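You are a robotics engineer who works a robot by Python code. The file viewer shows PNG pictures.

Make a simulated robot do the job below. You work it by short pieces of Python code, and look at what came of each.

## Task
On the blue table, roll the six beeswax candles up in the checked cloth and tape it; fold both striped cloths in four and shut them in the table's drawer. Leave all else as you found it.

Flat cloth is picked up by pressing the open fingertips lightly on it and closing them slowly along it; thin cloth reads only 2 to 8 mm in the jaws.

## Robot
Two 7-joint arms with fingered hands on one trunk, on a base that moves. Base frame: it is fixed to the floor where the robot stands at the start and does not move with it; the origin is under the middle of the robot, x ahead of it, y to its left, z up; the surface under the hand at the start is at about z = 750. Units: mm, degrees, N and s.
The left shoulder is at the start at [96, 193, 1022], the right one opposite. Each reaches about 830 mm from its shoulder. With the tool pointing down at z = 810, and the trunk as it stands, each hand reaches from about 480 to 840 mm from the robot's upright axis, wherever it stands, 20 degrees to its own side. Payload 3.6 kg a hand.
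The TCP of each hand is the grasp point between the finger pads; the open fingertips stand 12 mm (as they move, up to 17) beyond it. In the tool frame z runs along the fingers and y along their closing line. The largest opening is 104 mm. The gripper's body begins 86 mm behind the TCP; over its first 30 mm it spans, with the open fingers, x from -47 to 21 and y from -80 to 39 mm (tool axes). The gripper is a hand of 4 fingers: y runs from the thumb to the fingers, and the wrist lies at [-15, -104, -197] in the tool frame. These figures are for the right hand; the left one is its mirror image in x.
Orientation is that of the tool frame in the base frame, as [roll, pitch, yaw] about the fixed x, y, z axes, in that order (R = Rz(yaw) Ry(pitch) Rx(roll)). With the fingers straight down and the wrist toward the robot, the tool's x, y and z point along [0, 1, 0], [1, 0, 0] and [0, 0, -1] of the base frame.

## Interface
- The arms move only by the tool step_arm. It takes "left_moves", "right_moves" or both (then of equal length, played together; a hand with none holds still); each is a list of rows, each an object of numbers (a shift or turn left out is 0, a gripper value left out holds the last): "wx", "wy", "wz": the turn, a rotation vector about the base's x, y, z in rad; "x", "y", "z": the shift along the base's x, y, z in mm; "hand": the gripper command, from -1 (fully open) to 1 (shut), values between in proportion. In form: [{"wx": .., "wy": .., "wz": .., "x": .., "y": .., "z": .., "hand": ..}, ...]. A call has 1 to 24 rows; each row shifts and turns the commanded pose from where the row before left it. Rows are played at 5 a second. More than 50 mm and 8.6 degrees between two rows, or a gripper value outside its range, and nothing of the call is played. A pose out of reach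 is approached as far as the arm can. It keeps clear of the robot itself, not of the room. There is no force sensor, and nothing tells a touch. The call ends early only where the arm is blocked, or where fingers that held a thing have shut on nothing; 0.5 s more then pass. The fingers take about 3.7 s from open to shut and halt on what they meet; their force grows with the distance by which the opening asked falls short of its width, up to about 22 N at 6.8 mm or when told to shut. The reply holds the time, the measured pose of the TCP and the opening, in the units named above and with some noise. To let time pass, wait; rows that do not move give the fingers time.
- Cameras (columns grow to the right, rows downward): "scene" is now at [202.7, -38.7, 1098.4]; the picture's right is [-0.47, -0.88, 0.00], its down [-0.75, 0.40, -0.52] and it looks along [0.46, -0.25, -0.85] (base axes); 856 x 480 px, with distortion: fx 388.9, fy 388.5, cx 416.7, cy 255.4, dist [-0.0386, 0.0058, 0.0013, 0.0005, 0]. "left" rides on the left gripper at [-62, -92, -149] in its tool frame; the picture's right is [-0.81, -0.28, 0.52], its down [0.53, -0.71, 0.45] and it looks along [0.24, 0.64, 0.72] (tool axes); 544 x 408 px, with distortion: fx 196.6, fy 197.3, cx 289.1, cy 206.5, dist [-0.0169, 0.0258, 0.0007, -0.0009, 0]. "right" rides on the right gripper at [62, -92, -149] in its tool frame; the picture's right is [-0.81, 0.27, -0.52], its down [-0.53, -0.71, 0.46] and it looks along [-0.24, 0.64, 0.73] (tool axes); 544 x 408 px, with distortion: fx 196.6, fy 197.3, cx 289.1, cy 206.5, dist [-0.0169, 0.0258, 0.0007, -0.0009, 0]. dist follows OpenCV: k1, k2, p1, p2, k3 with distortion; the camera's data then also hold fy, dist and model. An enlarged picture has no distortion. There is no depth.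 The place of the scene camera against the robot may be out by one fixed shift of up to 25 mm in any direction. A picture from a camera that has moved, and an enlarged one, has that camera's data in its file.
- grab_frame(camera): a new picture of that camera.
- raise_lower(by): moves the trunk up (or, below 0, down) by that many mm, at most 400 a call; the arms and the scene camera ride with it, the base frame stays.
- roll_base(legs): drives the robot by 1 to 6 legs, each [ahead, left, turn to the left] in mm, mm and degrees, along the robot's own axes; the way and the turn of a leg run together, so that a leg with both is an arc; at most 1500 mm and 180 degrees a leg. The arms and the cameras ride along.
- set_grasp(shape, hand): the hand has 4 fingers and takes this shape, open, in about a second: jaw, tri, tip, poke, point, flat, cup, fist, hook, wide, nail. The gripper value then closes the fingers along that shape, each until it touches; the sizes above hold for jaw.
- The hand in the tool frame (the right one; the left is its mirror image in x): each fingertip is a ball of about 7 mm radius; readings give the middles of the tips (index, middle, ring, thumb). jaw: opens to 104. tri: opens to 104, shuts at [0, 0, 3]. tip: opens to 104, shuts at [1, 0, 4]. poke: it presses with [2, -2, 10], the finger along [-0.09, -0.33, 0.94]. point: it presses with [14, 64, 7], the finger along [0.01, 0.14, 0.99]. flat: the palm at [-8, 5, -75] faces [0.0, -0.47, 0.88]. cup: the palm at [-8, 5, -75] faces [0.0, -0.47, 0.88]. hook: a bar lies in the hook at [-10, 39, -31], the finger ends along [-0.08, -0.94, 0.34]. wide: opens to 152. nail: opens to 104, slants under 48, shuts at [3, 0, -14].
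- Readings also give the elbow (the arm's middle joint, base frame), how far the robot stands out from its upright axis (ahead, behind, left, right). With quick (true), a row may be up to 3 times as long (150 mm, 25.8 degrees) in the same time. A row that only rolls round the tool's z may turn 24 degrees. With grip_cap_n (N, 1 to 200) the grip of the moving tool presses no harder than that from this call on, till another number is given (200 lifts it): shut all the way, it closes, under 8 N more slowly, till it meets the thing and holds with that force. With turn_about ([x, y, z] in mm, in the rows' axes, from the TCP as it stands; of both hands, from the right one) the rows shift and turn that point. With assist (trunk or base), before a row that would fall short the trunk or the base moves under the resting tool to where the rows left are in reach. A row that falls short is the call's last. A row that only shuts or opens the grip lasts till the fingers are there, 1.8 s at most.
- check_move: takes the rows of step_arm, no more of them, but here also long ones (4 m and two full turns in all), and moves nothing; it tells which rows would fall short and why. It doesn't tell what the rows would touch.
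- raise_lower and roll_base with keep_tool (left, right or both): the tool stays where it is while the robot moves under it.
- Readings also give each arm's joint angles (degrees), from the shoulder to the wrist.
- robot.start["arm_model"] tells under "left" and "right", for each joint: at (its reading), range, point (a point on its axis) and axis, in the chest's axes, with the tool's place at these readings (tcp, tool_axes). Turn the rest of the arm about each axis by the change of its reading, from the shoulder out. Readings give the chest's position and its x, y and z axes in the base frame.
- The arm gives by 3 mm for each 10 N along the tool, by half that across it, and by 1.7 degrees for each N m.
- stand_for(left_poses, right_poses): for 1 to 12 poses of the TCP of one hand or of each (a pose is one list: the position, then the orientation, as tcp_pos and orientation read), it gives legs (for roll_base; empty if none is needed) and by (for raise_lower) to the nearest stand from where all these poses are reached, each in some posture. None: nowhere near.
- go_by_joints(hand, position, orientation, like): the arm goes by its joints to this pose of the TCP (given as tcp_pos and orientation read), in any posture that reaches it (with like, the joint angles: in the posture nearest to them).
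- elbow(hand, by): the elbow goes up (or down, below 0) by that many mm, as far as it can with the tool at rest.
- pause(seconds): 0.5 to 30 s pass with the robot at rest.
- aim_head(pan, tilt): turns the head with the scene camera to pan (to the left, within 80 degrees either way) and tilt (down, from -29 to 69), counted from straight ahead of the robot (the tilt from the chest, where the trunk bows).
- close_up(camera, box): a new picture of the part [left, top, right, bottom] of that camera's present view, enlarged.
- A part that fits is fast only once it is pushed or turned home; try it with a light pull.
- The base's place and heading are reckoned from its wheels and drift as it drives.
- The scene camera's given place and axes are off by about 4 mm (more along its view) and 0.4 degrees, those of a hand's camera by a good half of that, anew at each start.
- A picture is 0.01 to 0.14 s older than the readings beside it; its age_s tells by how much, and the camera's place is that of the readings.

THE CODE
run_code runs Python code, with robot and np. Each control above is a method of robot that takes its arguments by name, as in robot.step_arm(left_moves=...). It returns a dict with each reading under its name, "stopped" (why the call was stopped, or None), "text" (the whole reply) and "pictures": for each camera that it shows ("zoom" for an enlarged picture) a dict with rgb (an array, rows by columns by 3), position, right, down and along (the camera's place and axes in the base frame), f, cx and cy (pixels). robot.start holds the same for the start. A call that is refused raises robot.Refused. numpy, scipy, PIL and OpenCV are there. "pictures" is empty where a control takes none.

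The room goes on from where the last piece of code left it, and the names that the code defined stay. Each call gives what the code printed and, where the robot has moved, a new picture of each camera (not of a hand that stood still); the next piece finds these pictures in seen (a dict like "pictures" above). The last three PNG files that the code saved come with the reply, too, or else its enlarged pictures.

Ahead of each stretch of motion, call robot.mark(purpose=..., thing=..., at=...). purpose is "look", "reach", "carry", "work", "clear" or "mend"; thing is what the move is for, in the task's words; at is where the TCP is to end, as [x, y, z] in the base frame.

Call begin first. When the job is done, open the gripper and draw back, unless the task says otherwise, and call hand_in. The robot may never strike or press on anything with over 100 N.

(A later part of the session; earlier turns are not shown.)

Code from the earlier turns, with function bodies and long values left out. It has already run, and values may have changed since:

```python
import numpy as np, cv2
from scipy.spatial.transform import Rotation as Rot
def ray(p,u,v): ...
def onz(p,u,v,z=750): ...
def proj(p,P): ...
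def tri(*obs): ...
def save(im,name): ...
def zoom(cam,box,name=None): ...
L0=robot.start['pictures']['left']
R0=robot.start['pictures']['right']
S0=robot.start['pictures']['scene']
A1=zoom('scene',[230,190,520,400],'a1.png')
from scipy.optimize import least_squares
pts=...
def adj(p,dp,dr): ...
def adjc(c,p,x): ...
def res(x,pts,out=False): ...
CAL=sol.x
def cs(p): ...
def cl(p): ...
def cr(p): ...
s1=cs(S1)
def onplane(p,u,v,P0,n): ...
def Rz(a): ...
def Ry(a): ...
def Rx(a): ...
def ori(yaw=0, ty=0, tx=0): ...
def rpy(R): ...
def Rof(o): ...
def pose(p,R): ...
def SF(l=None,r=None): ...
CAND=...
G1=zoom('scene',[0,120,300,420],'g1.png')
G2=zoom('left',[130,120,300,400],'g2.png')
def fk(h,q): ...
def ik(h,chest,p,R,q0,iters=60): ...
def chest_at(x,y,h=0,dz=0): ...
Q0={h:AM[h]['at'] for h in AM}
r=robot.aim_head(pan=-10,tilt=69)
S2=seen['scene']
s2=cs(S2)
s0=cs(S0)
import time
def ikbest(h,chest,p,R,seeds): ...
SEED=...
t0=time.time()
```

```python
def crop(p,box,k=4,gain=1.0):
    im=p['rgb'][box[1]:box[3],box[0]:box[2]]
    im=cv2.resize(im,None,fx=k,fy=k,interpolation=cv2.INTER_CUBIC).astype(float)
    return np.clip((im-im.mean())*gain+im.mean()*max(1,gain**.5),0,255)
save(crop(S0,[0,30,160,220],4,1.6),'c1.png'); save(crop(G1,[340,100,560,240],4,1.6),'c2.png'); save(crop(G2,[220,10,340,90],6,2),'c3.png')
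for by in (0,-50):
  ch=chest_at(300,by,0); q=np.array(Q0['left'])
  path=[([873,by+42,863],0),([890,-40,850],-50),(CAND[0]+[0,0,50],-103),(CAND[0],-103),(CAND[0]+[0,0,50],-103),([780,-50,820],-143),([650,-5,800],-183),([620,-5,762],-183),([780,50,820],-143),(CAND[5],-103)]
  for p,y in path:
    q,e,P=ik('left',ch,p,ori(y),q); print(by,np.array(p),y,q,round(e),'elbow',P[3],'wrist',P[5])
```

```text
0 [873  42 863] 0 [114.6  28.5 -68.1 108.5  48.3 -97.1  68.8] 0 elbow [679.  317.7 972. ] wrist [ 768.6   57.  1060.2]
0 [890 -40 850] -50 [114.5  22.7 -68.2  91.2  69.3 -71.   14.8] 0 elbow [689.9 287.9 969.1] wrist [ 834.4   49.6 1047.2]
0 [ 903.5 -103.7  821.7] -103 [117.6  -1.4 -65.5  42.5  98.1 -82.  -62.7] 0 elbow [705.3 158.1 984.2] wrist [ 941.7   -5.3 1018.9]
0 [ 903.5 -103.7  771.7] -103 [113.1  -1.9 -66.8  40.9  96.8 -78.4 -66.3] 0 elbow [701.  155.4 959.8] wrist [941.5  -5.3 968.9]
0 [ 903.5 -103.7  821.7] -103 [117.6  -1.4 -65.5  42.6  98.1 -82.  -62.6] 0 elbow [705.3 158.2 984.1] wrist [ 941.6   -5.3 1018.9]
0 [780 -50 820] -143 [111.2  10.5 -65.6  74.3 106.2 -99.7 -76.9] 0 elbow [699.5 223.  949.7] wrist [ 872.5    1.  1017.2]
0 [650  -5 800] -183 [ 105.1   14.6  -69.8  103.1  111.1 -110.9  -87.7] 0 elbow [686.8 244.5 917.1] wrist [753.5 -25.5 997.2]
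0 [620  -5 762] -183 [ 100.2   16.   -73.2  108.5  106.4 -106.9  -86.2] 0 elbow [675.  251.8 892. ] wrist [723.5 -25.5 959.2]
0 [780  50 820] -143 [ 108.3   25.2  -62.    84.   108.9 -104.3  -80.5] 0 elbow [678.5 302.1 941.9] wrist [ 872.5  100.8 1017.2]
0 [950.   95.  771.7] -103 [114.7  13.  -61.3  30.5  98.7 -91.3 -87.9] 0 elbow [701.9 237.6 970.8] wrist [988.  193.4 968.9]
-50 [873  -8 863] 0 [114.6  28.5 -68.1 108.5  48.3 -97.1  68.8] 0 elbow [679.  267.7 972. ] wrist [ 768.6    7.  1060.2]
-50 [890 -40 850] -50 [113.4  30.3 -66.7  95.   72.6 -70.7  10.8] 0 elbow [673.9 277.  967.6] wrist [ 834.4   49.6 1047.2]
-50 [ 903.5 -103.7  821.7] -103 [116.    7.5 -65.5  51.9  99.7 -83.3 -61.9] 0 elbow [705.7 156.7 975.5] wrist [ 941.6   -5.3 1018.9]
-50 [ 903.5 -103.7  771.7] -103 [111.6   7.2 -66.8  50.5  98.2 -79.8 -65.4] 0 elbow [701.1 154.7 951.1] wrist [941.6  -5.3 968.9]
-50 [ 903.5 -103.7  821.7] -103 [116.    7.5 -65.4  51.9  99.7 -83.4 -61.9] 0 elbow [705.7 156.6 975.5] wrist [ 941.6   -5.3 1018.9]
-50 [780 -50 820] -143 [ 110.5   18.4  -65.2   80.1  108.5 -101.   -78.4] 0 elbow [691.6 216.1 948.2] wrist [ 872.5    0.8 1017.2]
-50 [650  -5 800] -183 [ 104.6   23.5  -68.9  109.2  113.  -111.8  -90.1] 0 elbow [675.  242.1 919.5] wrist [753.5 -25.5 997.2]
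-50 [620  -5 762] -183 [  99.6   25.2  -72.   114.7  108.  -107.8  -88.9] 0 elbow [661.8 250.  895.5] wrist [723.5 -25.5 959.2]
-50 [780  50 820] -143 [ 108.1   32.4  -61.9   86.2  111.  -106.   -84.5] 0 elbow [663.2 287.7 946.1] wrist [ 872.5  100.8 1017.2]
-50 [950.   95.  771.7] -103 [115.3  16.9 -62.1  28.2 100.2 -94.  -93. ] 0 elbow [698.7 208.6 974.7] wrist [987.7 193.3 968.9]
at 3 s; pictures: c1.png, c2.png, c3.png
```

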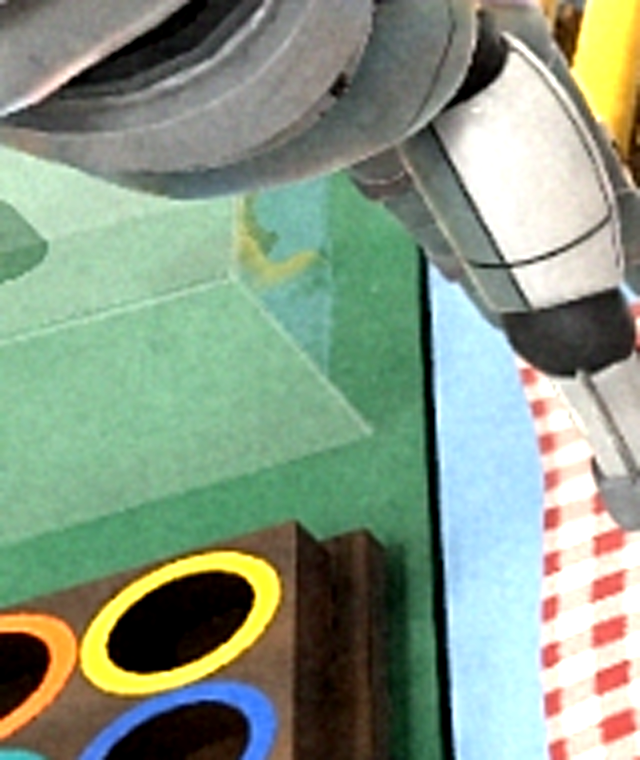

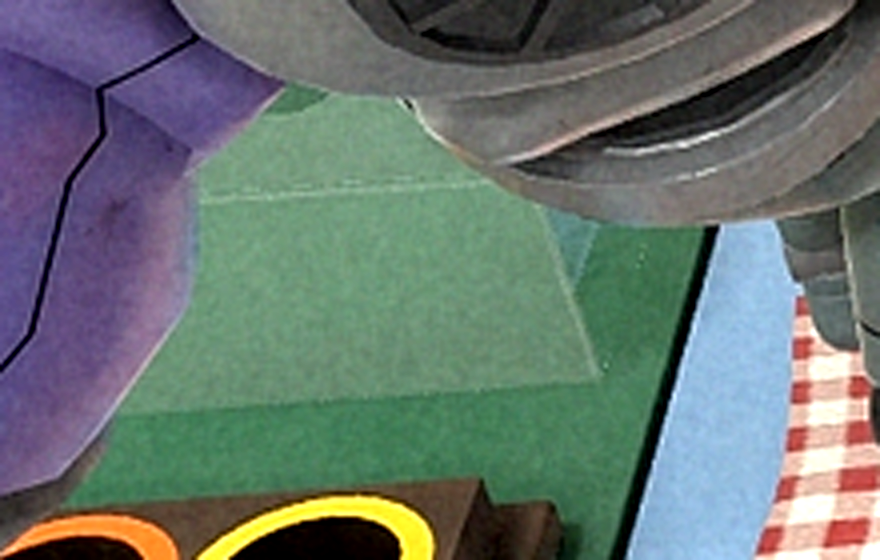

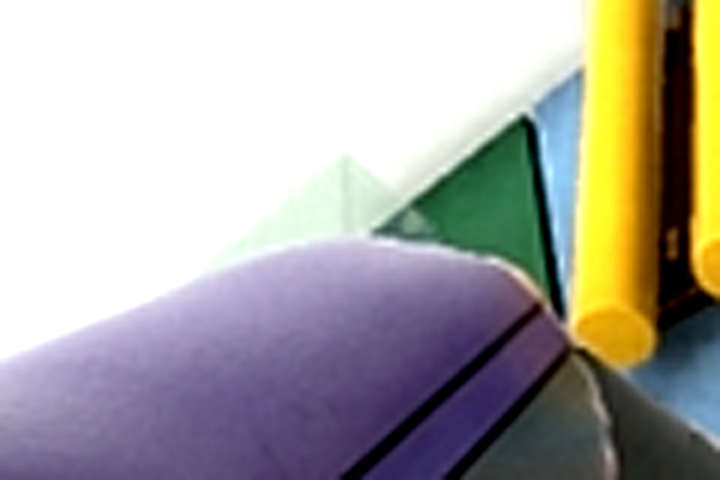

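```python
o=onz(s0,93,137.5,750); print(o, onplane(s0,58,99,o,[1,0,0]))
def ortho(p,xr,yr,z,res=1.0):
    xs=np.arange(xr[1],xr[0],-res); ys=np.arange(yr[1],yr[0],-res)
    X,Y=np.meshgrid(xs,ys,indexing='ij'); Zz=np.zeros_like(X)+z
    P=np.stack([X,Y,Zz],-1).reshape(-1,3)-np.array(p['position'])
    a=P@np.array(p['right']);b=P@np.array(p['down']);c=P@np.array(p['along'])
    c=np.where(c<1,1e-3,c);x=a/c;y=b/c
    d=p.get('dist',None)
    if d is not None:
        r2=np.minimum(x*x+y*y,9);k=1+d[0]*r2+d[1]*r2*r2
        x,y=x*k+2*d[2]*x*y+d[3]*(r2+2*x*x),y*k+d[2]*(r2+2*y*y)+2*d[3]*x*y
    u=(p['f']*x+p['cx']).reshape(X.shape).astype(np.float32);v=((p.get('fy') or p['f'])*y+p['cy']).reshape(X.shape).astype(np.float32)
    return cv2.remap(p['rgb'],u,v,cv2.INTER_LINEAR)
def sweep(cams,xr,yr,zs,sig=7,res=1.0):
    C=[]
    for z in zs:
        ims=[]
        for p in cams:
            g=ortho(p,xr,yr,z,res)[...,1].astype(np.float32)
            g=g-cv2.GaussianBlur(g,(0,0),sig); g=g/np.sqrt(cv2.GaussianBlur(g*g,(0,0),sig)+4); ims.append(g)
        C.append(sum(cv2.GaussianBlur(ims[i]*ims[j],(0,0),sig) for i in range(len(ims)) for j in range(i)))
    C=np.array(C); return np.array(zs)[C.argmax(0)],C.max(0)
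H,Cf=sweep([cs(A1),cr(R0),cl(L0)],(480,830),(-170,150),np.arange(746,770,1.0))
print('   y',np.arange(130,-160,-20))
for i in range(10,340,15): print(830-i,(H[i,20:310:20]-750).astype(int))
im=ortho(s1,(440,1060),(-540,180),750,0.8); save(im,'o1.png')
```

```text
[777.8 168.4 750. ] [777.8 169.6 812.5]
   y [ 130  110   90   70   50   30   10  -10  -30  -50  -70  -90 -110 -130 -150]
820 [-3 -4  7 10 19 19 13 13 19 18 19 18  3 13  3]
805 [ 1 -4  8 -2 -1 -1 -1 -1 -1 -2 -3 -3 -4 15  8]
790 [ 1  3  9 -2  0  0  0  0  0  0  0 -1 -1  0  0]
775 [-4 14 10 -2 -1 -1 -1 -1 -1  0  0  0  0  0  1]
760 [-4  3 11 -1 -1 -1 -1 -1 -1 -1  0  0  0  0  0]
745 [-4 -2 -4 -2 -1 -1 -1 -1 -1 -1 -1  0  0  0  0]
730 [-4 -2 -2 -2 -2 -1 -1 -1 -1 -1 -1  0  0  0  0]
715 [-4 -2  0  0 -1 -1 -1 -1 -1 -1  0 -1 -1  0  0]
700 [ 3 -3 -1  0 -1 -1 -1 -1 -1 -1 -1 -1 -1  0  0]
685 [19 -4 -3 19 -1 -1 -1 -1 -1 -1 -1 -1 -1  0  0]
670 [-4 -4 -4 -2 -1 -1 -1 -1 -1 -1 -1 -1 -1 -1  0]
655 [ 5 -4 -4 -3 -1 -1 -1 -1 -1 -1 -1 -1 -1 -1  0]
640 [19 -4  0 -2 -1 -1 -1 -1 -1 -1 -1 -1 -1 -1  0]
625 [ 7 -4 -4 -1 -2 -2 -1 -1 -1 -1 -1 -1 -1 -1  0]
610 [17 -4 -4 -4 -2 -2 -1 -1 -1 -1 -1 -1 -1 -1  0]
595 [ 3  3 -4 -3 -4 -1 -1 -1 -1 -1 -1 -1 -1 -1  0]
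580 [ 6 12 -4 -3 -3 -1 -1 -1 -1 -1 -1 -1 -1  0  0]
565 [ 3  7 -4 -3 -3 -4 -1 -1 -1 -1 -1 -1 -1  0 -1]
550 [-1  8 17 -3 -3 -2 -3 -1 -1 -1 -1 -1 -1 -1 -2]
535 [-4 -4 -4 -3 -3 -3 -2 -2 -1 -1 -1 -1 -1 -1 -4]
520 [-3 -3 -3 -3 -2 -2 -2 -3 -1 -1 -1 -1 -1  0 14]
505 [-2 -2 -2 -2 -1 -1 -1 -1 -1 -1 -1 -1 -1  0 17]
at 3 s; pictures: o1.png
```

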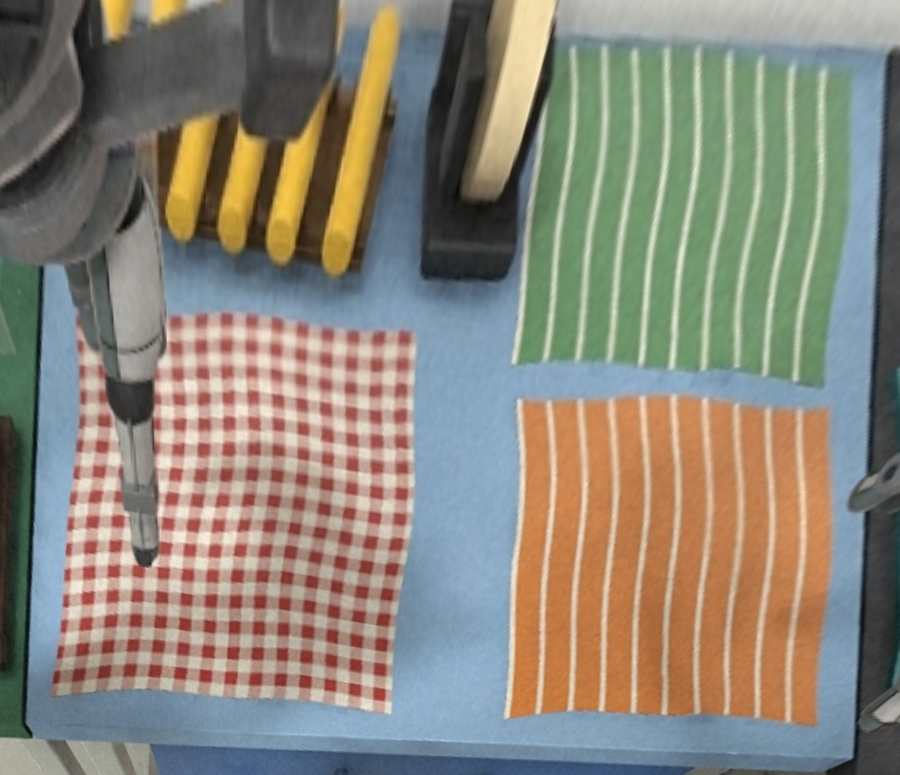

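```python
from scipy.spatial.transform import Slerp
from scipy.interpolate import PchipInterpolator
ST=dict(robot.start)
def upd(r):
    global ST
    ST={**ST,**{k:v for k,v in r.items() if k not in('pictures','text')}}
    return r
def cur(h): return np.array(ST[h+'_tcp_pos'],float),Rof(ST[h+'_orientation'])
def chest(): return np.array(ST['chest position']),np.array(ST['chest axes']).T
def show(hs=('left','right')):
    print('t',ST['t'],'stopped',ST['stopped'],'base',ST['robot x, y, heading'],'chest',ST['chest position'])
    for h in hs: print(' ',h,ST[h+'_tcp_pos'],ST[h+'_orientation'],'w',ST[h+'_width'],'q',ST[h+'_joint angles'],'el',ST[h+'_elbow'])
WMAX={'left':104.,'right':104.}
def seg(a,b,n,w=None,via=(),ease=True,rot=(0,1)):
    """a,b: (p,R). via: Bezier control points. returns list of (p,R,w)"""
    P=[np.array(a[0],float)]+[np.array(v,float) for v in via]+[np.array(b[0],float)]
    ts=np.linspace(0,1,201); Q=[np.outer(np.ones_like(ts),p) for p in P]
    while len(Q)>1: Q=[(1-ts)[:,None]*Q[i]+ts[:,None]*Q[i+1] for i in range(len(Q)-1)]
    Q=Q[0]; L=np.r_[0,np.cumsum(np.linalg.norm(np.diff(Q,axis=0),axis=1)+1e-9)]; L/=L[-1]
    rv=Rot.from_matrix(b[1]@a[1].T).as_rotvec(); out=[]
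    for i in range(1,n+1):
        u=i/n
        if ease: u=0.4*u+0.6*(3*u*u-2*u**3)
        p=np.array([np.interp(u,L,Q[:,k]) for k in range(3)])
        v=np.clip((i/n-rot[0])/(rot[1]-rot[0]),0,1)
        out.append((p,Rot.from_rotvec(rv*v).as_matrix()@a[1],w))
    return out
class Path:
    def __init__(s,h,start=None): s.h=h; s.a=start or cur(h); s.start=s.a; s.pts=[]
    def to(s,p,R=None,n=None,w=None,via=(),ease=True,rot=(0,1),v=35):
        R=s.a[1] if R is None else R; p=np.array(p,float)
        if n is None:
            pl=[s.a[0]]+[np.array(x,float) for x in via]+[p]
            d=0.5*(sum(np.linalg.norm(pl[i+1]-pl[i]) for i in range(len(pl)-1))+np.linalg.norm(p-s.a[0]))
            ang=np.degrees(Rot.from_matrix(R@s.a[1].T).magnitude())
            n=int(max(1,np.ceil(d/v),np.ceil(ang/8.0/(rot[1]-rot[0]))))
        s.pts+=seg(s.a,(p,R),n,w,via,ease,rot); s.a=(p,R); return s
    def by(s,d,**k): return s.to(s.a[0]+np.array(d,float),**k)
    def add(s,p,R=None,w=None):
        R=s.a[1] if R is None else R; s.a=(np.array(p,float),R); s.pts.append((s.a[0],R,w)); return s
    def hold(s,n=1,w=None):
        for i in range(n): s.add(s.a[0],s.a[1],w)
        return s
    def rows(s):
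        out=[]; p0,R0=s.start
        for p,R,w in s.pts:
            d=p-p0; rv=Rot.from_matrix(R@R0.T).as_rotvec()
            r=dict(x=round(float(d[0]),3),y=round(float(d[1]),3),z=round(float(d[2]),3),wx=round(float(rv[0]),5),wy=round(float(rv[1]),5),wz=round(float(rv[2]),5))
            assert np.linalg.norm(d)<=50 and np.degrees(np.linalg.norm(rv))<=8.6,(len(out),d,np.degrees(np.linalg.norm(rv)))
            if w is not None: r['hand']=float(np.clip(1-2*w/WMAX[s.h],-1,1))
            out.append(r); p0,R0=p,R
        return out
    def sim(s,every=4):
        q=np.array(ST[s.h+'_joint angles']); ch=chest()
        for i,(p,R,w) in enumerate(s.pts):
            q,e,P=ik(s.h,ch,p,R,q)
            if e>1 or i%every==0 or i==len(s.pts)-1: print(s.h,i,p,q,'err',round(e),'el',P[3],'wr',P[5])
CMD={}
def go(*paths,check=False,**kw):
    n=max(len(p.pts) for p in paths)
    for p in paths:
        if len(p.pts)<n: p.hold(n-len(p.pts))
    rows={p.h+'_moves':p.rows() for p in paths}
    if check:
        print(robot.check_move(**{k:v[:24] for k,v in rows.items()})['text']); return
    for i in range(0,n,24):
        r=upd(robot.step_arm(**{k:v[i:i+24] for k,v in rows.items()},**kw))
        if r['stopped']: print('STOPPED',r['stopped'],r['text'][:600]); return False
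    for p in paths: CMD[p.h]=p.a
    return True
def mark(pu,th,at): robot.mark(purpose=pu,thing=th,at=[float(round(v,1)) for v in at])
def grab(cam):
    r=robot.grab_frame(camera=cam); return {'scene':cs,'left':cl,'right':cr}[cam](r['pictures'][cam])
def zm(cam,box,name=None): return {'scene':cs,'left':cl,'right':cr}[cam](zoom(cam,[int(v) for v in box],name))
mark('reach','beeswax candles',[873,12,863])
upd(robot.aim_head(pan=5,tilt=55))
r=upd(robot.roll_base(legs=[[303,-30,0]])); print(r['text'])
```

```text
t: 10.2
left_tcp_pos: [865.8, 12.5, 863.0]
left_orientation: [180.0, -0.1, 90.1]
left_width: 103.7
left_shape: jaw
left_fingertips: [[-5.7, 58.5, 2.3], [11.4, 59.2, 4.3], [27.6, 60.6, -0.5], [0.7, -58.7, 1.9]]
left_joint angles: [114.7, 28.5, -68.2, 108.4, 48.3, -97.2, 68.8]
left_elbow: [672.0, 288.0, 972.0]
right_tcp_pos: [754.0, -383.2, 881.9]
right_orientation: [180.0, 0.0, 90.0]
right_width: 103.7
right_shape: jaw
right_fingertips: [[6.4, 57.6, 2.9], [-10.8, 59.1, 4.0], [-28.4, 58.9, 0.1], [0.3, -59.1, 2.0]]
right_joint angles: [24.3, 83.2, 28.5, 127.1, 73.5, -76.1, 34.8]
right_elbow: [408.0, -534.0, 994.0]
trunk travel left (down, up): [-249.0, 287.0]
robot x, y, heading: [294.2, -32.5, -0.1]
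stands out: [650.0, 290.0, 390.0, 570.0]
chest position: [372.5, -29.7, 1034.0]
chest axes: [[0.8009, -0.0002, -0.5988], [0.0002, 1.0, 0.0], [0.5988, -0.0001, 0.8009]]
head pan, tilt: [5.0, 55.1]
stopped in leg 1: the robot was blocked (the scanner: something stands in the base's way); the commanded pose is now the measured one
at 10 s; pictures: scene, right, left
```

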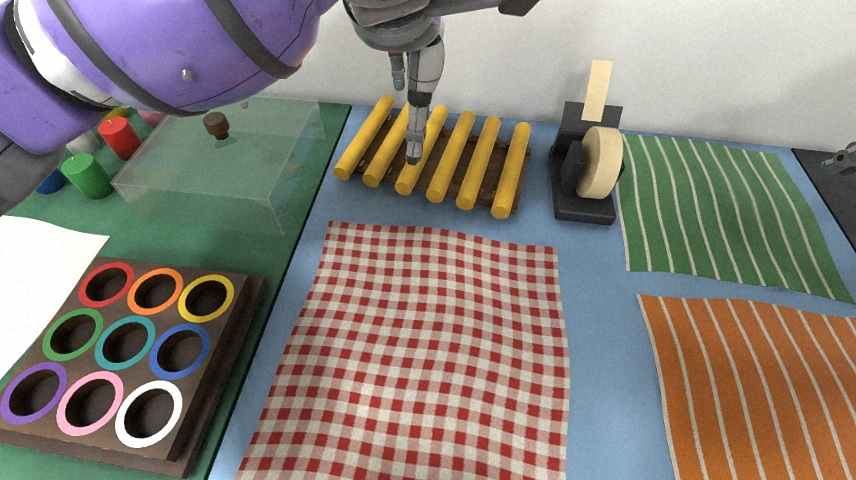

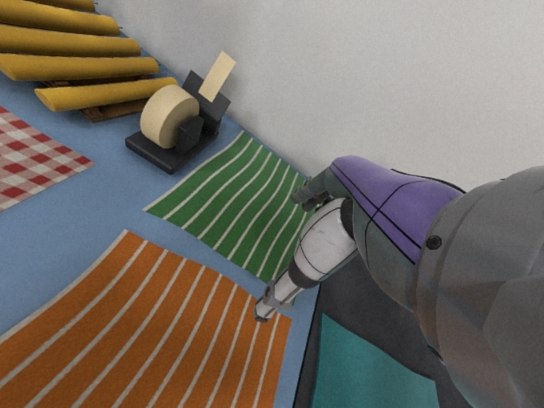

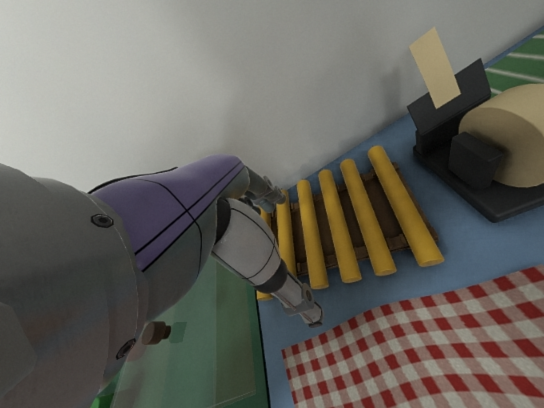

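```python
S3=cs(seen['scene']);L3=cl(seen['left']);R3=cr(seen['right'])
D1=zm('scene',[320,50,660,240],'d1.png')
D2=zm('left',[270,120,470,300],'d2.png')
D3=zm('right',[0,0,250,188],'d3.png')
```

```text
at 10 s; pictures: d1.png, d2.png, d3.png
```

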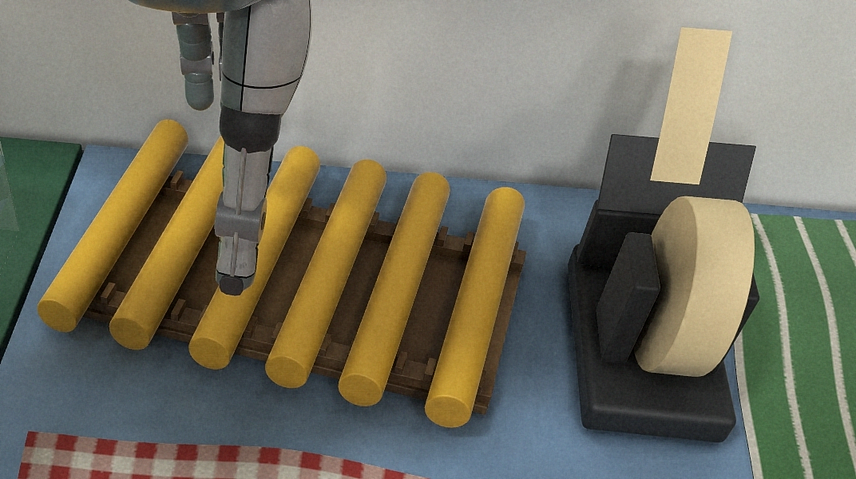

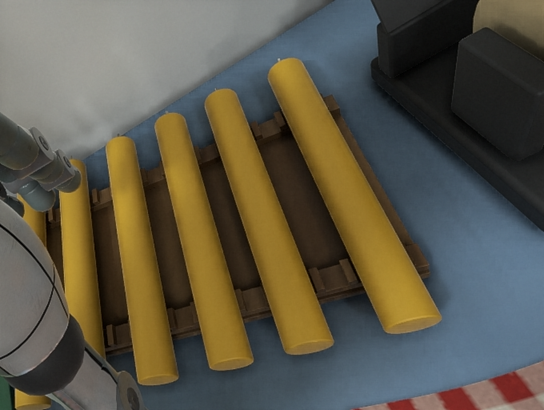

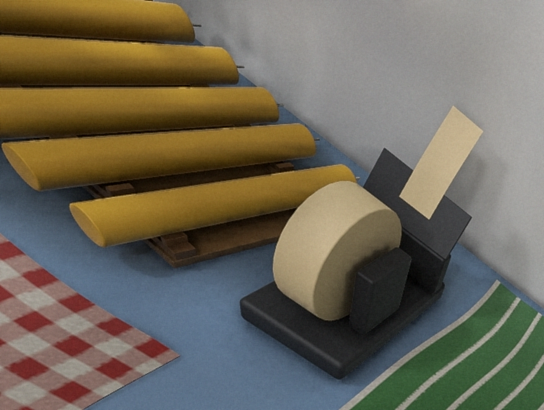

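```python
def unadj(c,p,x):
    i='slr'.index(c); B2=np.stack([p['right'],p['down'],p['along']],1)
    B=B2@Rot.from_rotvec(np.radians(x[6*i+3:6*i+6])).as_matrix().T
    dp=B@x[6*i:6*i+3]+(x[18:21] if c=='s' else 0)
    q=dict(p); q['right'],q['down'],q['along']=B.T; q['position']=p['position']-dp; return q
d1,d2,d3=unadj('s',D1,CAL),unadj('l',D2,CAL),unadj('r',D3,CAL); l3=unadj('l',L3,CAL); s3=unadj('s',S3,CAL); r3=unadj('r',R3,CAL)
p2={'b_c1':[('s',d1,448,411),('l',d2,413,325),('r',d3,87,225)],
'b_c2':[('s',d1,360,390),('l',d2,309,347),('r',d3,20,167)],
'b_c3':[('s',d1,287,372),('l',d2,231,364)],
'b_c4':[('s',d1,209,353),('l',d2,158,380)],
'b_tTL':[('s',d1,681,28),('r',d3,453,106),('l',l3,409,46)],
'b_tTR':[('s',d1,732,31),('r',d3,484,131),('l',l3,434,27)],
'b_tBL':[('s',d1,651,180),('r',d3,399,195),('l',l3,436,109)],
'b_tBR':[('s',d1,699,184),('r',d3,429,220),('l',l3,461,94)],
'b_pTL':[('s',d1,611,134),('r',d3,384,148),('l',l3,406,108)],
'b_pTR':[('s',d1,755,146),('r',d3,472,217),('l',l3,481,58)],
'b_cFR':[('s',s3,557,248),('r',d3,178,356)],
'b_cFL':[('s',d1,28,432),('l',l3,282,350)],
'b_gNL':[('s',s3,626.5,270),('r',r3,143,210)],
'b_oFL':[('s',s3,637,294),('r',r3,126,229)],
}
for n,v in res(CAL,p2,True).items(): print(n,v)
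pts.update(p2)
sol=least_squares(res,CAL,args=(pts,),loss='soft_l1'); CAL=sol.x
print(np.round(CAL,2).tolist(),sol.cost)
O=res(CAL,pts,True)
for n,v in O.items(): print(n,v)
D1=cs(d1);D2=cl(d2);D3=cr(d3);S3=cs(s3);L3=cl(l3);R3=cr(r3)
zc=np.mean([O['b_c%d'%i][0][2] for i in (1,2,3,4)])
near=[(448,411),(360,390),(287,372),(209,353),(129,333),(57,317)]
far=[(506,201),(432,186),(368,173),(302,160),None,(170,132)]
for a,b in zip(near,far):
    A=onz(D1,*a,zc)
    if b: B=onz(D1,*b,zc);print(A,B,np.linalg.norm(A-B),np.degrees(np.arctan2(*(B-A)[1::-1])))
    else: print(A)
print('back edge',onz(D1,90,146),onz(D1,590,189),onz(D1,850,211))
```

```text
b_c1 (array([822. , -87. , 771.7]), [0.6, 0.3, 0.5])
b_c2 (array([831.9, -45. , 771.4]), [0.5, 0.2, 0.6])
b_c3 (array([840. ,  -8.8, 772.7]), [0.4, 0.4])
b_c4 (array([849.1,  30.4, 772.7]), [0.2, 0.2])
b_tTL (array([ 990.1, -187. ,  872.5]), [0.7, 0.7, 0.8])
b_tTR (array([ 990. , -211.2,  872.3]), [0.7, 0.3, 0.5])
b_tBL (array([ 946.7, -184.8,  817.7]), [0.3, 0.3, 0.1])
b_tBR (array([ 945.8, -209.1,  816.9]), [1.2, 0.9, 0.5])
b_pTL (array([ 961. , -161.8,  831.9]), [1.0, 0.5, 0.6])
b_pTR (array([ 957. , -232.6,  832.8]), [1.2, 0.7, 0.8])
b_cFR (array([ 792.8, -156.1,  749.3]), [1.1, 1.1])
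b_cFL (array([809.1, 116.7, 749.2]), [0.1, 0.1])
b_gNL (array([ 769.9, -232.1,  748.3]), [1.4, 1.4])
b_oFL (array([ 738.9, -235.6,  750.4]), [0.4, 0.4])
[-2.77, 3.33, 1.25, 0.2, 0.09, -0.3, 0.67, -0.17, 1.88, -0.01, 0.06, 0.0, -0.07, -0.11, -2.58, -0.01, 0.05, -0.05, 3.89, 4.34, 13.02] 29.40443693653962
cFR (array([ 792.6, -154.2,  749.2]), [0.5, 0.5, 0.9, 1.1])
cNR (array([ 488.8, -132.1,  748. ]), [0.8, 0.1, 0.1, 0.9])
cNL (array([506.8, 142.1, 746.2]), [0.6, 0.8, 0.8])
gNL (array([ 768.7, -229.9,  749.6]), [0.7, 0.7, 0.2, 1.5])
oFL (array([ 739.6, -234.3,  749.1]), [0.6, 0.8, 0.5, 1.3])
oNL (array([ 483.9, -223.2,  750.6]), [0.6, 0.2, 0.5])
tTL (array([ 993.7, -185.4,  872.7]), [0.4, 0.3, 0.2])
tTR (array([ 992.2, -208.8,  872.7]), [0.0, 0.0])
tBL (array([ 946. , -181.9,  818.8]), [0.1, 0.1])
tBR (array([ 948.2, -206.6,  817.2]), [0.0, 0.0])
pTL (array([ 962.4, -160.1,  833.2]), [0.2, 0.4, 0.3])
pTR (array([ 957.7, -230.4,  833.8]), [0.4, 0.5, 0.2])
c1 (array([823.3, -84.5, 771.3]), [0.1, 0.2, 0.1])
c2 (array([833.5, -42.6, 771. ]), [0.6, 0.6, 0.2])
c3 (array([841.9,  -6.1, 771.1]), [0.6, 0.5, 0.2])
c4 (array([850.8,  33.6, 771.3]), [0.2, 0.2])
b_c1 (array([822.2, -86.6, 770.9]), [0.2, 0.2, 0.1])
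b_c2 (array([832.1, -44.5, 770.6]), [0.2, 0.2, 0.1])
b_c3 (array([840.8,  -8.1, 770.5]), [0.4, 0.4])
b_c4 (array([850. ,  31.5, 770.6]), [0.2, 0.2])
b_tTL (array([ 990.3, -187.2,  872.4]), [0.3, 0.2, 0.5])
b_tTR (array([ 990.2, -211.4,  872.2]), [0.1, 0.1, 0.1])
b_tBL (array([ 947. , -184.9,  817.3]), [0.4, 0.2, 0.2])
b_tBR (array([ 946.1, -209.3,  816.5]), [0.4, 0.4, 0.1])
b_pTL (array([ 961.2, -161.8,  831.7]), [0.7, 0.1, 0.7])
b_pTR (array([ 957.3, -232.9,  832.5]), [0.5, 0.2, 0.4])
b_cFR (array([ 792.5, -156. ,  748.6]), [0.3, 0.3])
b_cFL (array([809.7, 118.6, 746.8]), [0.2, 0.2])
b_gNL (array([ 769.3, -232.3,  747.7]), [0.5, 0.5])
b_oFL (array([ 738.2, -235.7,  749.7]), [0.5, 0.5])
[822.3 -86.8 770.6] [ 987.1 -125.4  770.6] 169.28261431679434 -13.168287244261368
[831.9 -44.6 770.6] [997.1 -83.2 770.6] 169.6425127859397 -13.166587008724827
[840.5  -8.5 770.6] [1005.9  -45.8  770.6] 169.60907366910106 -12.72023705444789
[849.8  31.3 770.6] [1014.9   -6.3  770.6] 169.3248143993012 -12.811336487992788
[860.   73.4 770.6]
[868.1 112.3 770.6] [1035.6   76.2  770.6] 171.42009491425085 -12.143453268320654
back edge [1047.   130.8  750. ] [1032.8 -184.6  750. ] [1026.2 -339.3  750. ]
at 10 s; pictures: none, as the robot has not moved
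```

```python
ax=np.array([np.cos(np.radians(-12.9)),np.sin(np.radians(-12.9)),0])
CAND=[np.array([x,y,771.3])+82*ax for x,y in [(822.3,-86.7),(832,-44.5),(840.6,-8.4),(849.9,31.4),(860,73.4),(868.1,112.3)]]
print(CAND)
RP=ori(-102.9,ty=8); print(RP)
P=Path('left').to(CAND[0]+[0,0,42],RP,n=16,w=30,via=[[880,-60,863]],rot=(0,0.9))
P.sim(); go(P,check=True)
```

```text
[array([ 902.2, -105. ,  771.3]), array([911.9, -62.8, 771.3]), array([920.5, -26.7, 771.3]), array([929.8,  13.1, 771.3]), array([939.9,  55.1, 771.3]), array([948. ,  94. , 771.3])]
[[ 1.  -0.2  0.1]
 [-0.2 -1.  -0. ]
 [ 0.1  0.  -1. ]]
left 0 [866.6   8.2 863. ] [114.5  29.7 -68.1 108.7  49.7 -92.7  62.3] err 0 el [668.9 293.7 972. ] wr [ 763.    34.3 1059.4]
left 4 [873.5 -22.6 859.8] [114.   30.1 -67.7 103.8  59.2 -76.6  32.9] err 0 el [667.4 296.  969.9] wr [ 787.3   46.4 1054.3]
left 8 [884.9 -62.  846.4] [113.6  24.6 -67.8  90.6  74.9 -67.4  -3.9] err 0 el [678.3 268.1 965.5] wr [ 834.4   36.3 1040.9]
left 12 [896.7 -93.  825.2] [113.5  14.5 -66.6  70.2  91.2 -71.4 -45.6] err 0 el [691.8 214.8 962.3] wr [ 891.6   14.  1021.6]
left 15 [ 902.2 -105.   813.3] [113.9   8.9 -66.3  59.6  95.1 -75.3 -60.6] err 0 el [695.7 184.7 964. ] wr [ 913.3   -0.4 1010.7]
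every row is in reach
left fingertips at the last pose, as now bent (base frame): [[884.0, -160.0, 810.0], [900.0, -165.0, 811.0], [916.0, -170.0, 817.0], [916.0, -48.0, 812.0]]
at 10 s; pictures: scene
```

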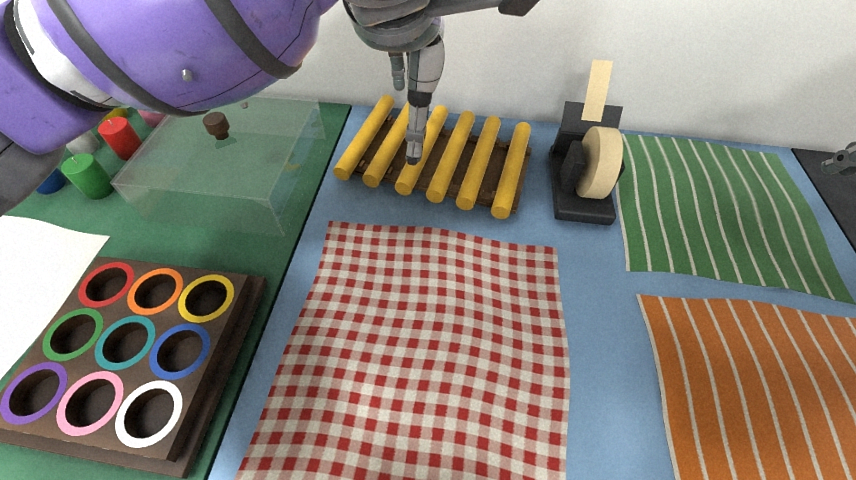

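```python
mark('reach','beeswax candle 1',CAND[0])
go(P); show(['left']); print(ST['left_fingertips'])
E1=zm('scene',[380,30,660,240],'e1.png')
```

```text
t 13.8 stopped None base [294.2, -32.5, -0.1] chest [372.4, -29.7, 1034.2]
  left [902.1, -105.5, 813.1] [179.8, -8.2, -12.8] w 30.4 q [112.7, 8.5, -64.0, 59.9, 93.0, -76.3, -60.4] el [695.0, 183.0, 959.0]
[[-6.3, 21.9, 4.5], [11.3, 22.1, 4.0], [27.5, 22.2, -1.0], [-0.2, -22.8, 3.2]]
at 14 s; pictures: scene, left, e1.png
```

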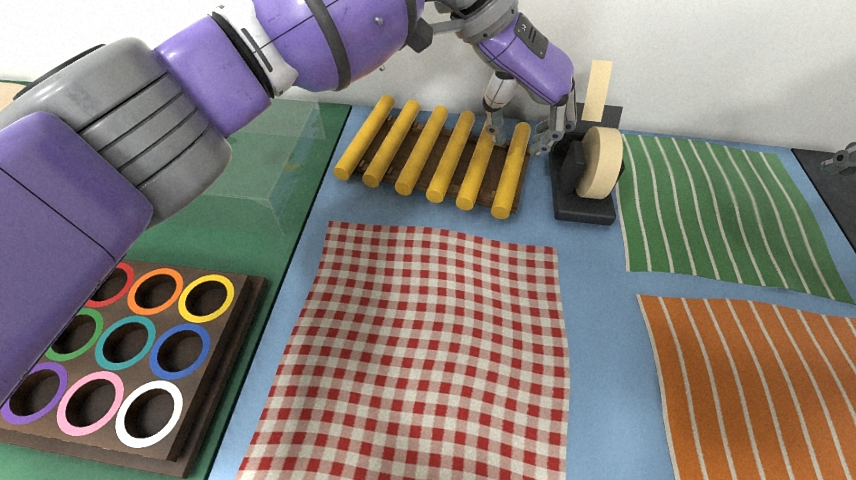

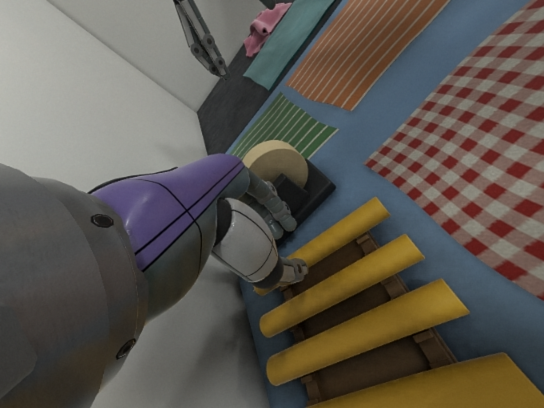

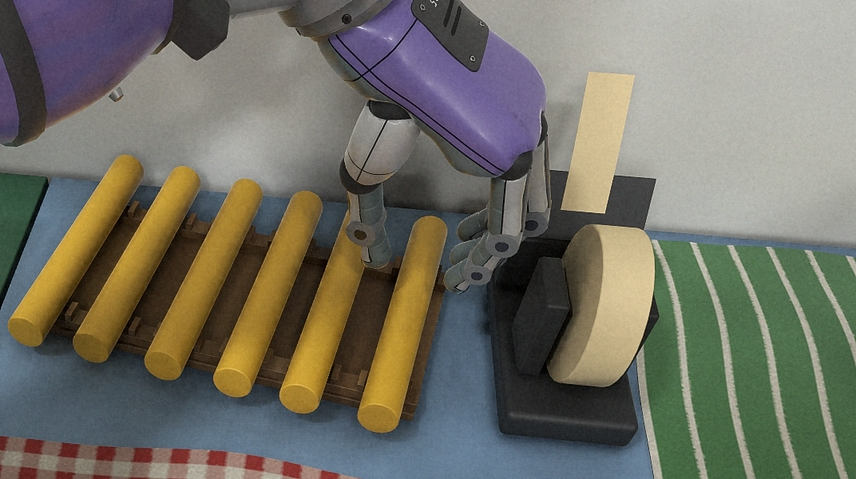

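```python
def tips(h):
    p,R=cur(h); return p+np.array(ST[h+'_fingertips'])@R.T
def draw(p,P,name,col=(255,0,0),rad=None):
    im=p['rgb'].copy()
    for X in np.atleast_2d(P):
        u,v=proj(p,X)[0]; d=np.dot(X-p['position'],p['along'])
        if d>1 and abs(u)<5000 and abs(v)<5000: cv2.circle(im,(int(round(u)),int(round(v))),2 if rad is None else int(rad*p['f']/d),col,1)
    save(im,name)
E2=zm('scene',[465,85,595,165])
draw(E2,tips('left'),'e2.png',rad=7)
E3=zm('left',[230,180,350,310])
draw(E3,tips('left'),'e3.png',rad=7)
p,R=cur('left')
for n,uv,x in [('thumb knuckle',(360,234),-8),('thumb base',(362,175),-8),('index dip',(476,274),-13),('index pip',(502,246),-13),('index mcp',(512,168),-13)]:
    X=onplane(E1,*uv,p+R[:,0]*x,R[:,0]); print(n,R.T@(X-p))
```

```text
thumb knuckle [ -8.  -34.5 -15.8]
thumb base [ -8.  -38.4 -53.5]
index dip [-13.   28.8  -9.3]
index pip [-13.   36.2 -31.1]
index mcp [-13.   28.2 -76.7]
at 14 s; pictures: e2.png, e3.png
```

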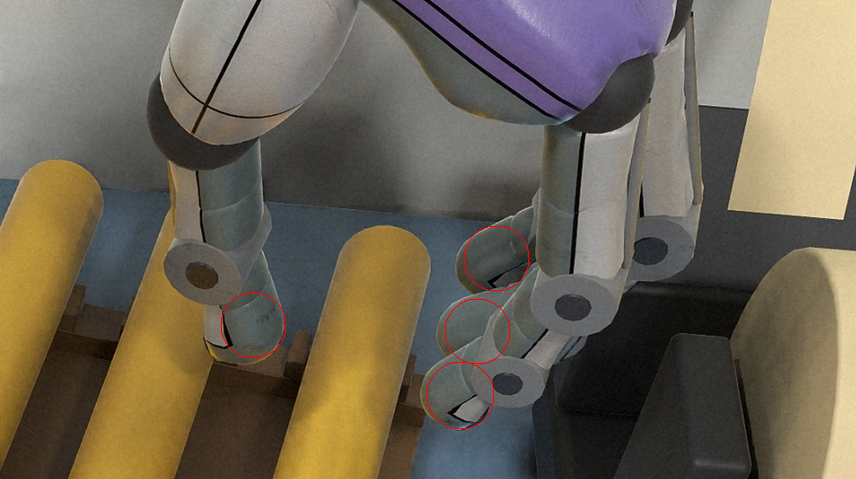

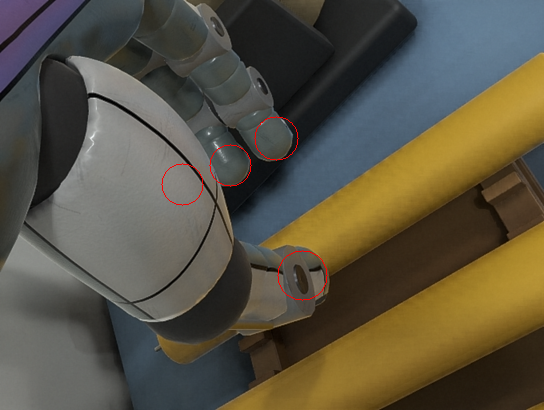

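```python
G=np.array([0,0,3.7])
def tcp_for(C,R): return np.array(C,float)-R@G
RP=ori(-102.9,ty=8,tx=10)
T=tcp_for(CAND[0],RP)+RP[:,1]*0.7
P=Path('left').to(T,RP,n=5,w=27,rot=(0,0.6)); P.hold(1,w=17)
go(P); show(['left'])
mark('carry','beeswax candle 1',[706,-15,765])
P=Path('left').by([0,0,28],n=3); go(P); show(['left']); print(ST['left_fingertips'])
E1=zm('scene',[380,30,660,240],'e1.png')
```

```text
t 16.2 stopped None base [294.2, -32.5, -0.1] chest [372.4, -29.7, 1034.3]
  left [901.6, -105.7, 775.4] [-169.8, -7.7, -14.3] w 17.9 q [114.1, 4.8, -71.7, 57.1, 88.1, -76.0, -58.3] el [696.0, 162.0, 962.0]
t 17.3 stopped None base [294.2, -32.5, -0.1] chest [372.4, -29.8, 1034.2]
  left [901.7, -105.8, 803.0] [-169.8, -7.7, -14.2] w 18.7 q [116.4, 4.8, -70.3, 57.6, 88.8, -78.5, -57.0] el [698.0, 162.0, 976.0]
[[-6.5, 16.0, 3.6], [11.3, 17.3, 3.1], [29.2, 14.8, 1.4], [-0.3, -18.1, 2.3]]
at 17 s; pictures: scene, left, e1.png
```

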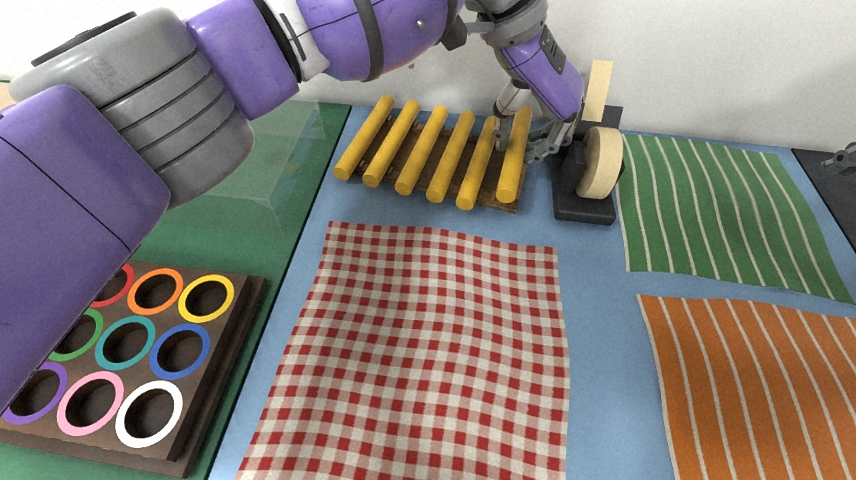

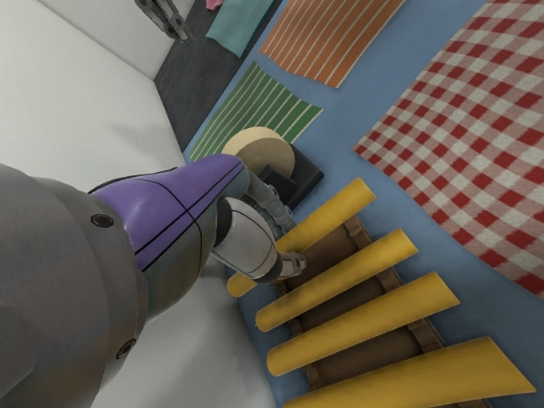

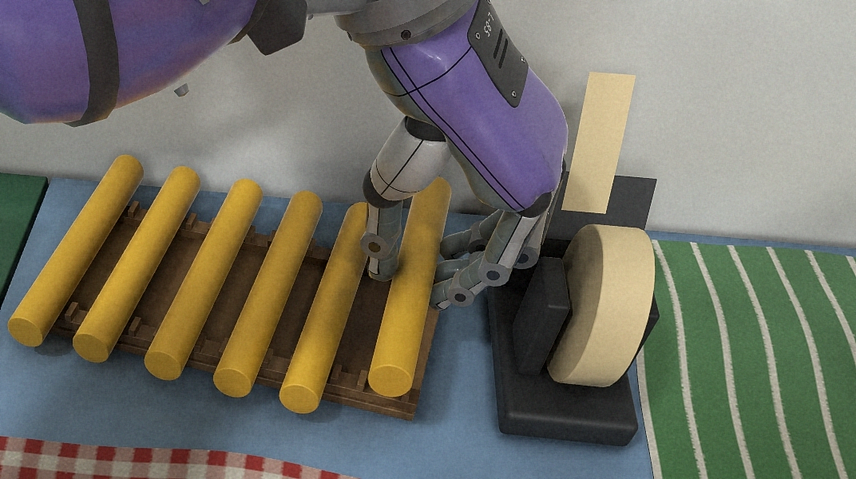

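```python
def ymask(im):
    h=cv2.cvtColor(im,cv2.COLOR_RGB2HSV).astype(int)
    return ((h[...,0]>=17)&(h[...,0]<=28)&(h[...,1]>150)&(h[...,2]>70))
def cyl_pts(c,a,L=166,r=10.7):
    a=a/np.linalg.norm(a); u=np.cross(a,[0,0,1.]);u/=np.linalg.norm(u);v=np.cross(a,u); t=np.linspace(0,2*np.pi,24,endpoint=False)
    ring=r*(np.outer(np.cos(t),u)+np.outer(np.sin(t),v))
    return np.r_[c-a*L/2+ring,c+a*L/2+ring]
def drawc(p,cyls,name):
    im=p['rgb'].copy()
    for c,a in cyls:
        uv=proj(p,cyl_pts(np.array(c,float),np.array(a,float)))
        cv2.polylines(im,[(cv2.convexHull(uv.astype(np.float32))*16).astype(np.int32)],True,(0,0,255),1,cv2.LINE_AA,4)
    if name: save(im,name)
    return im
E3=zm('left',[200,150,420,315])
p,R=cur('left'); C=p+R@G
drawc(E1,[(C,ax),(CAND[1],ax)],'e1.png'); drawc(E3,[(C,ax),(CAND[1],ax)],'e3.png')
RQ=ori(-183,ty=8,tx=0)
P=Path('left').to(tcp_for([706,-15,775],RQ),RQ,n=12,via=[[860,-85,835],[720,-20,830]],rot=(0.08,1))
P.sim(2); go(P,check=True)
```

```text
left 0 [ 893.5 -101.7  808.2] [116.3   6.8 -70.2  61.7  88.9 -79.  -55. ] err 0 el [698.1 172.4 974.9] wr [ 897.2  -32.6 1020.8]
left 2 [863.6 -87.4 818.4] [115.6   9.8 -68.2  66.4  95.  -85.5 -66.3] err 0 el [696.6 189.1 972.1] wr [ 891.   -17.7 1029.1]
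left 4 [821.9 -67.7 823. ] [113.7  14.2 -66.9  75.1 100.4 -91.8 -74.5] err 0 el [692.1 213.1 963.6] wr [ 872.1   -3.3 1031.2]
left 6 [776.4 -46.5 820. ] [111.2  18.3 -66.2  84.2 105.1 -97.2 -81.9] err 0 el [685.1 235.1 951.7] wr [ 847.3    6.9 1025.2]
left 8 [735.7 -27.7 808.2] [ 108.4   20.9  -66.7   91.3  108.4 -102.   -90.3] err 0 el [677.7 249.2 938.3] wr [ 823.7    9.8 1010.3]
left 10 [710.3 -16.3 788.1] [ 106.1   21.   -68.5   93.6  109.2 -106.8 -101.1] err 0 el [673.8 249.  925.7] wr [810.9   1.6 987. ]
left 11 [706.  -14.5 778.7] [ 105.6   19.7  -69.8   92.3  108.8 -109.6 -107.6] err 0 el [674.6 242.  921.9] wr [811.   -7.5 976. ]
every row is in reach
left fingertips at the last pose, as now bent (base frame): [[690.0, -8.0, 774.0], [688.0, -25.0, 777.0], [689.0, -41.0, 782.0], [724.0, -16.0, 776.0]]
at 17 s; pictures: scene, e1.png, e3.png
```

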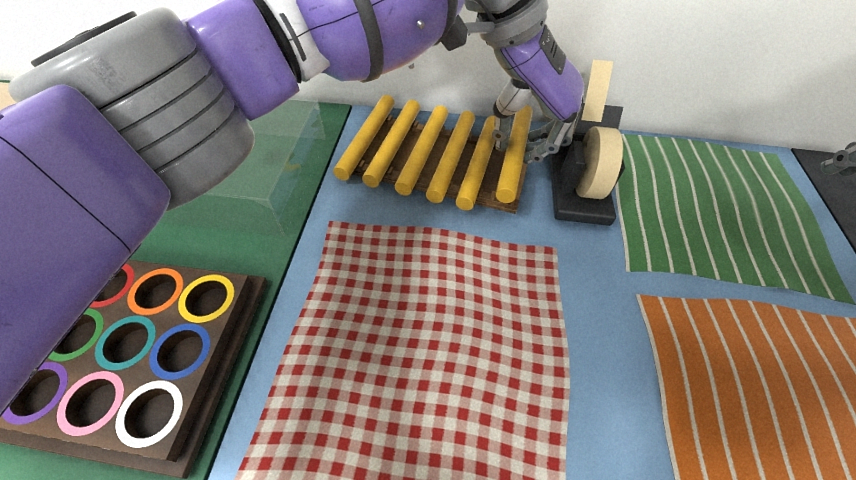

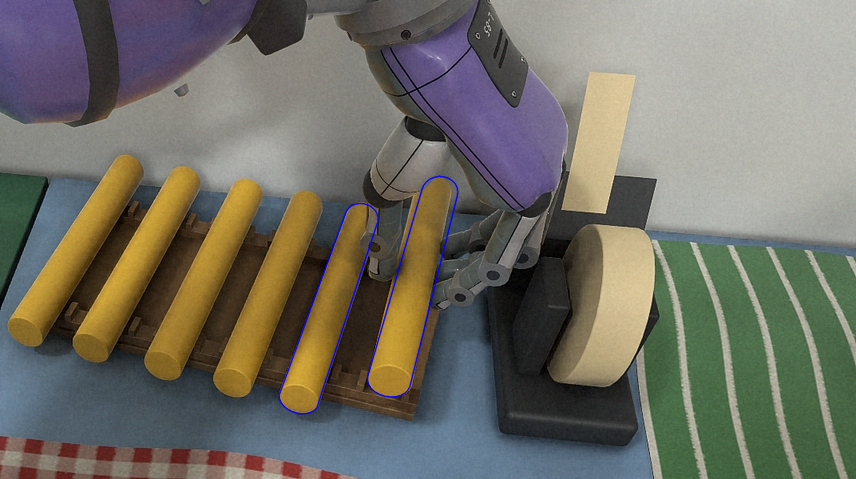

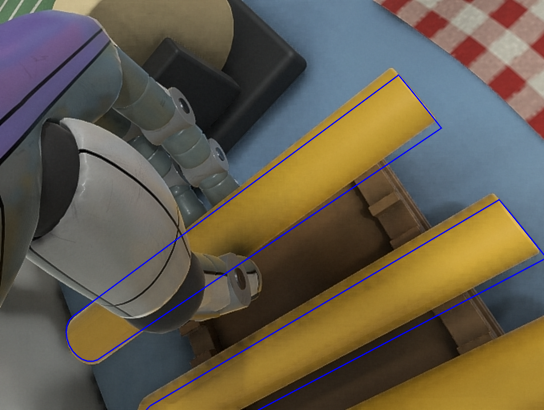

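```python
CAL[19]-=1.2
CAND=[c+[0,-1.3,0] for c in CAND]
RQ=ori(-184,ty=8,tx=4)
P=Path('left').to(tcp_for([706,-15,768],RQ),RQ,n=12,via=[[860,-85,835],[712,-18,830]],rot=(0.08,0.95))
go(P); show(['left'])
p,R=cur('left'); C=p+R@G; ay=np.array([np.cos(np.radians(87)),np.sin(np.radians(87)),0])
E1=zm('scene',[260,200,620,420]); E3=zm('left',[200,150,420,315])
drawc(E1,[(C,ay)],'e1.png'); _=drawc(E3,[(C,ay)],'e3.png')
```

```text
t 20.2 stopped None base [294.2, -32.5, -0.1] chest [372.6, -29.8, 1033.6]
  left [705.4, -14.2, 771.6] [-176.1, -8.0, -94.7] w 18.7 q [111.8, 22.4, -78.9, 96.1, 110.6, -101.6, -110.0] el [679.0, 255.0, 949.0]
at 20 s; pictures: scene, left, e1.png, e3.png
```

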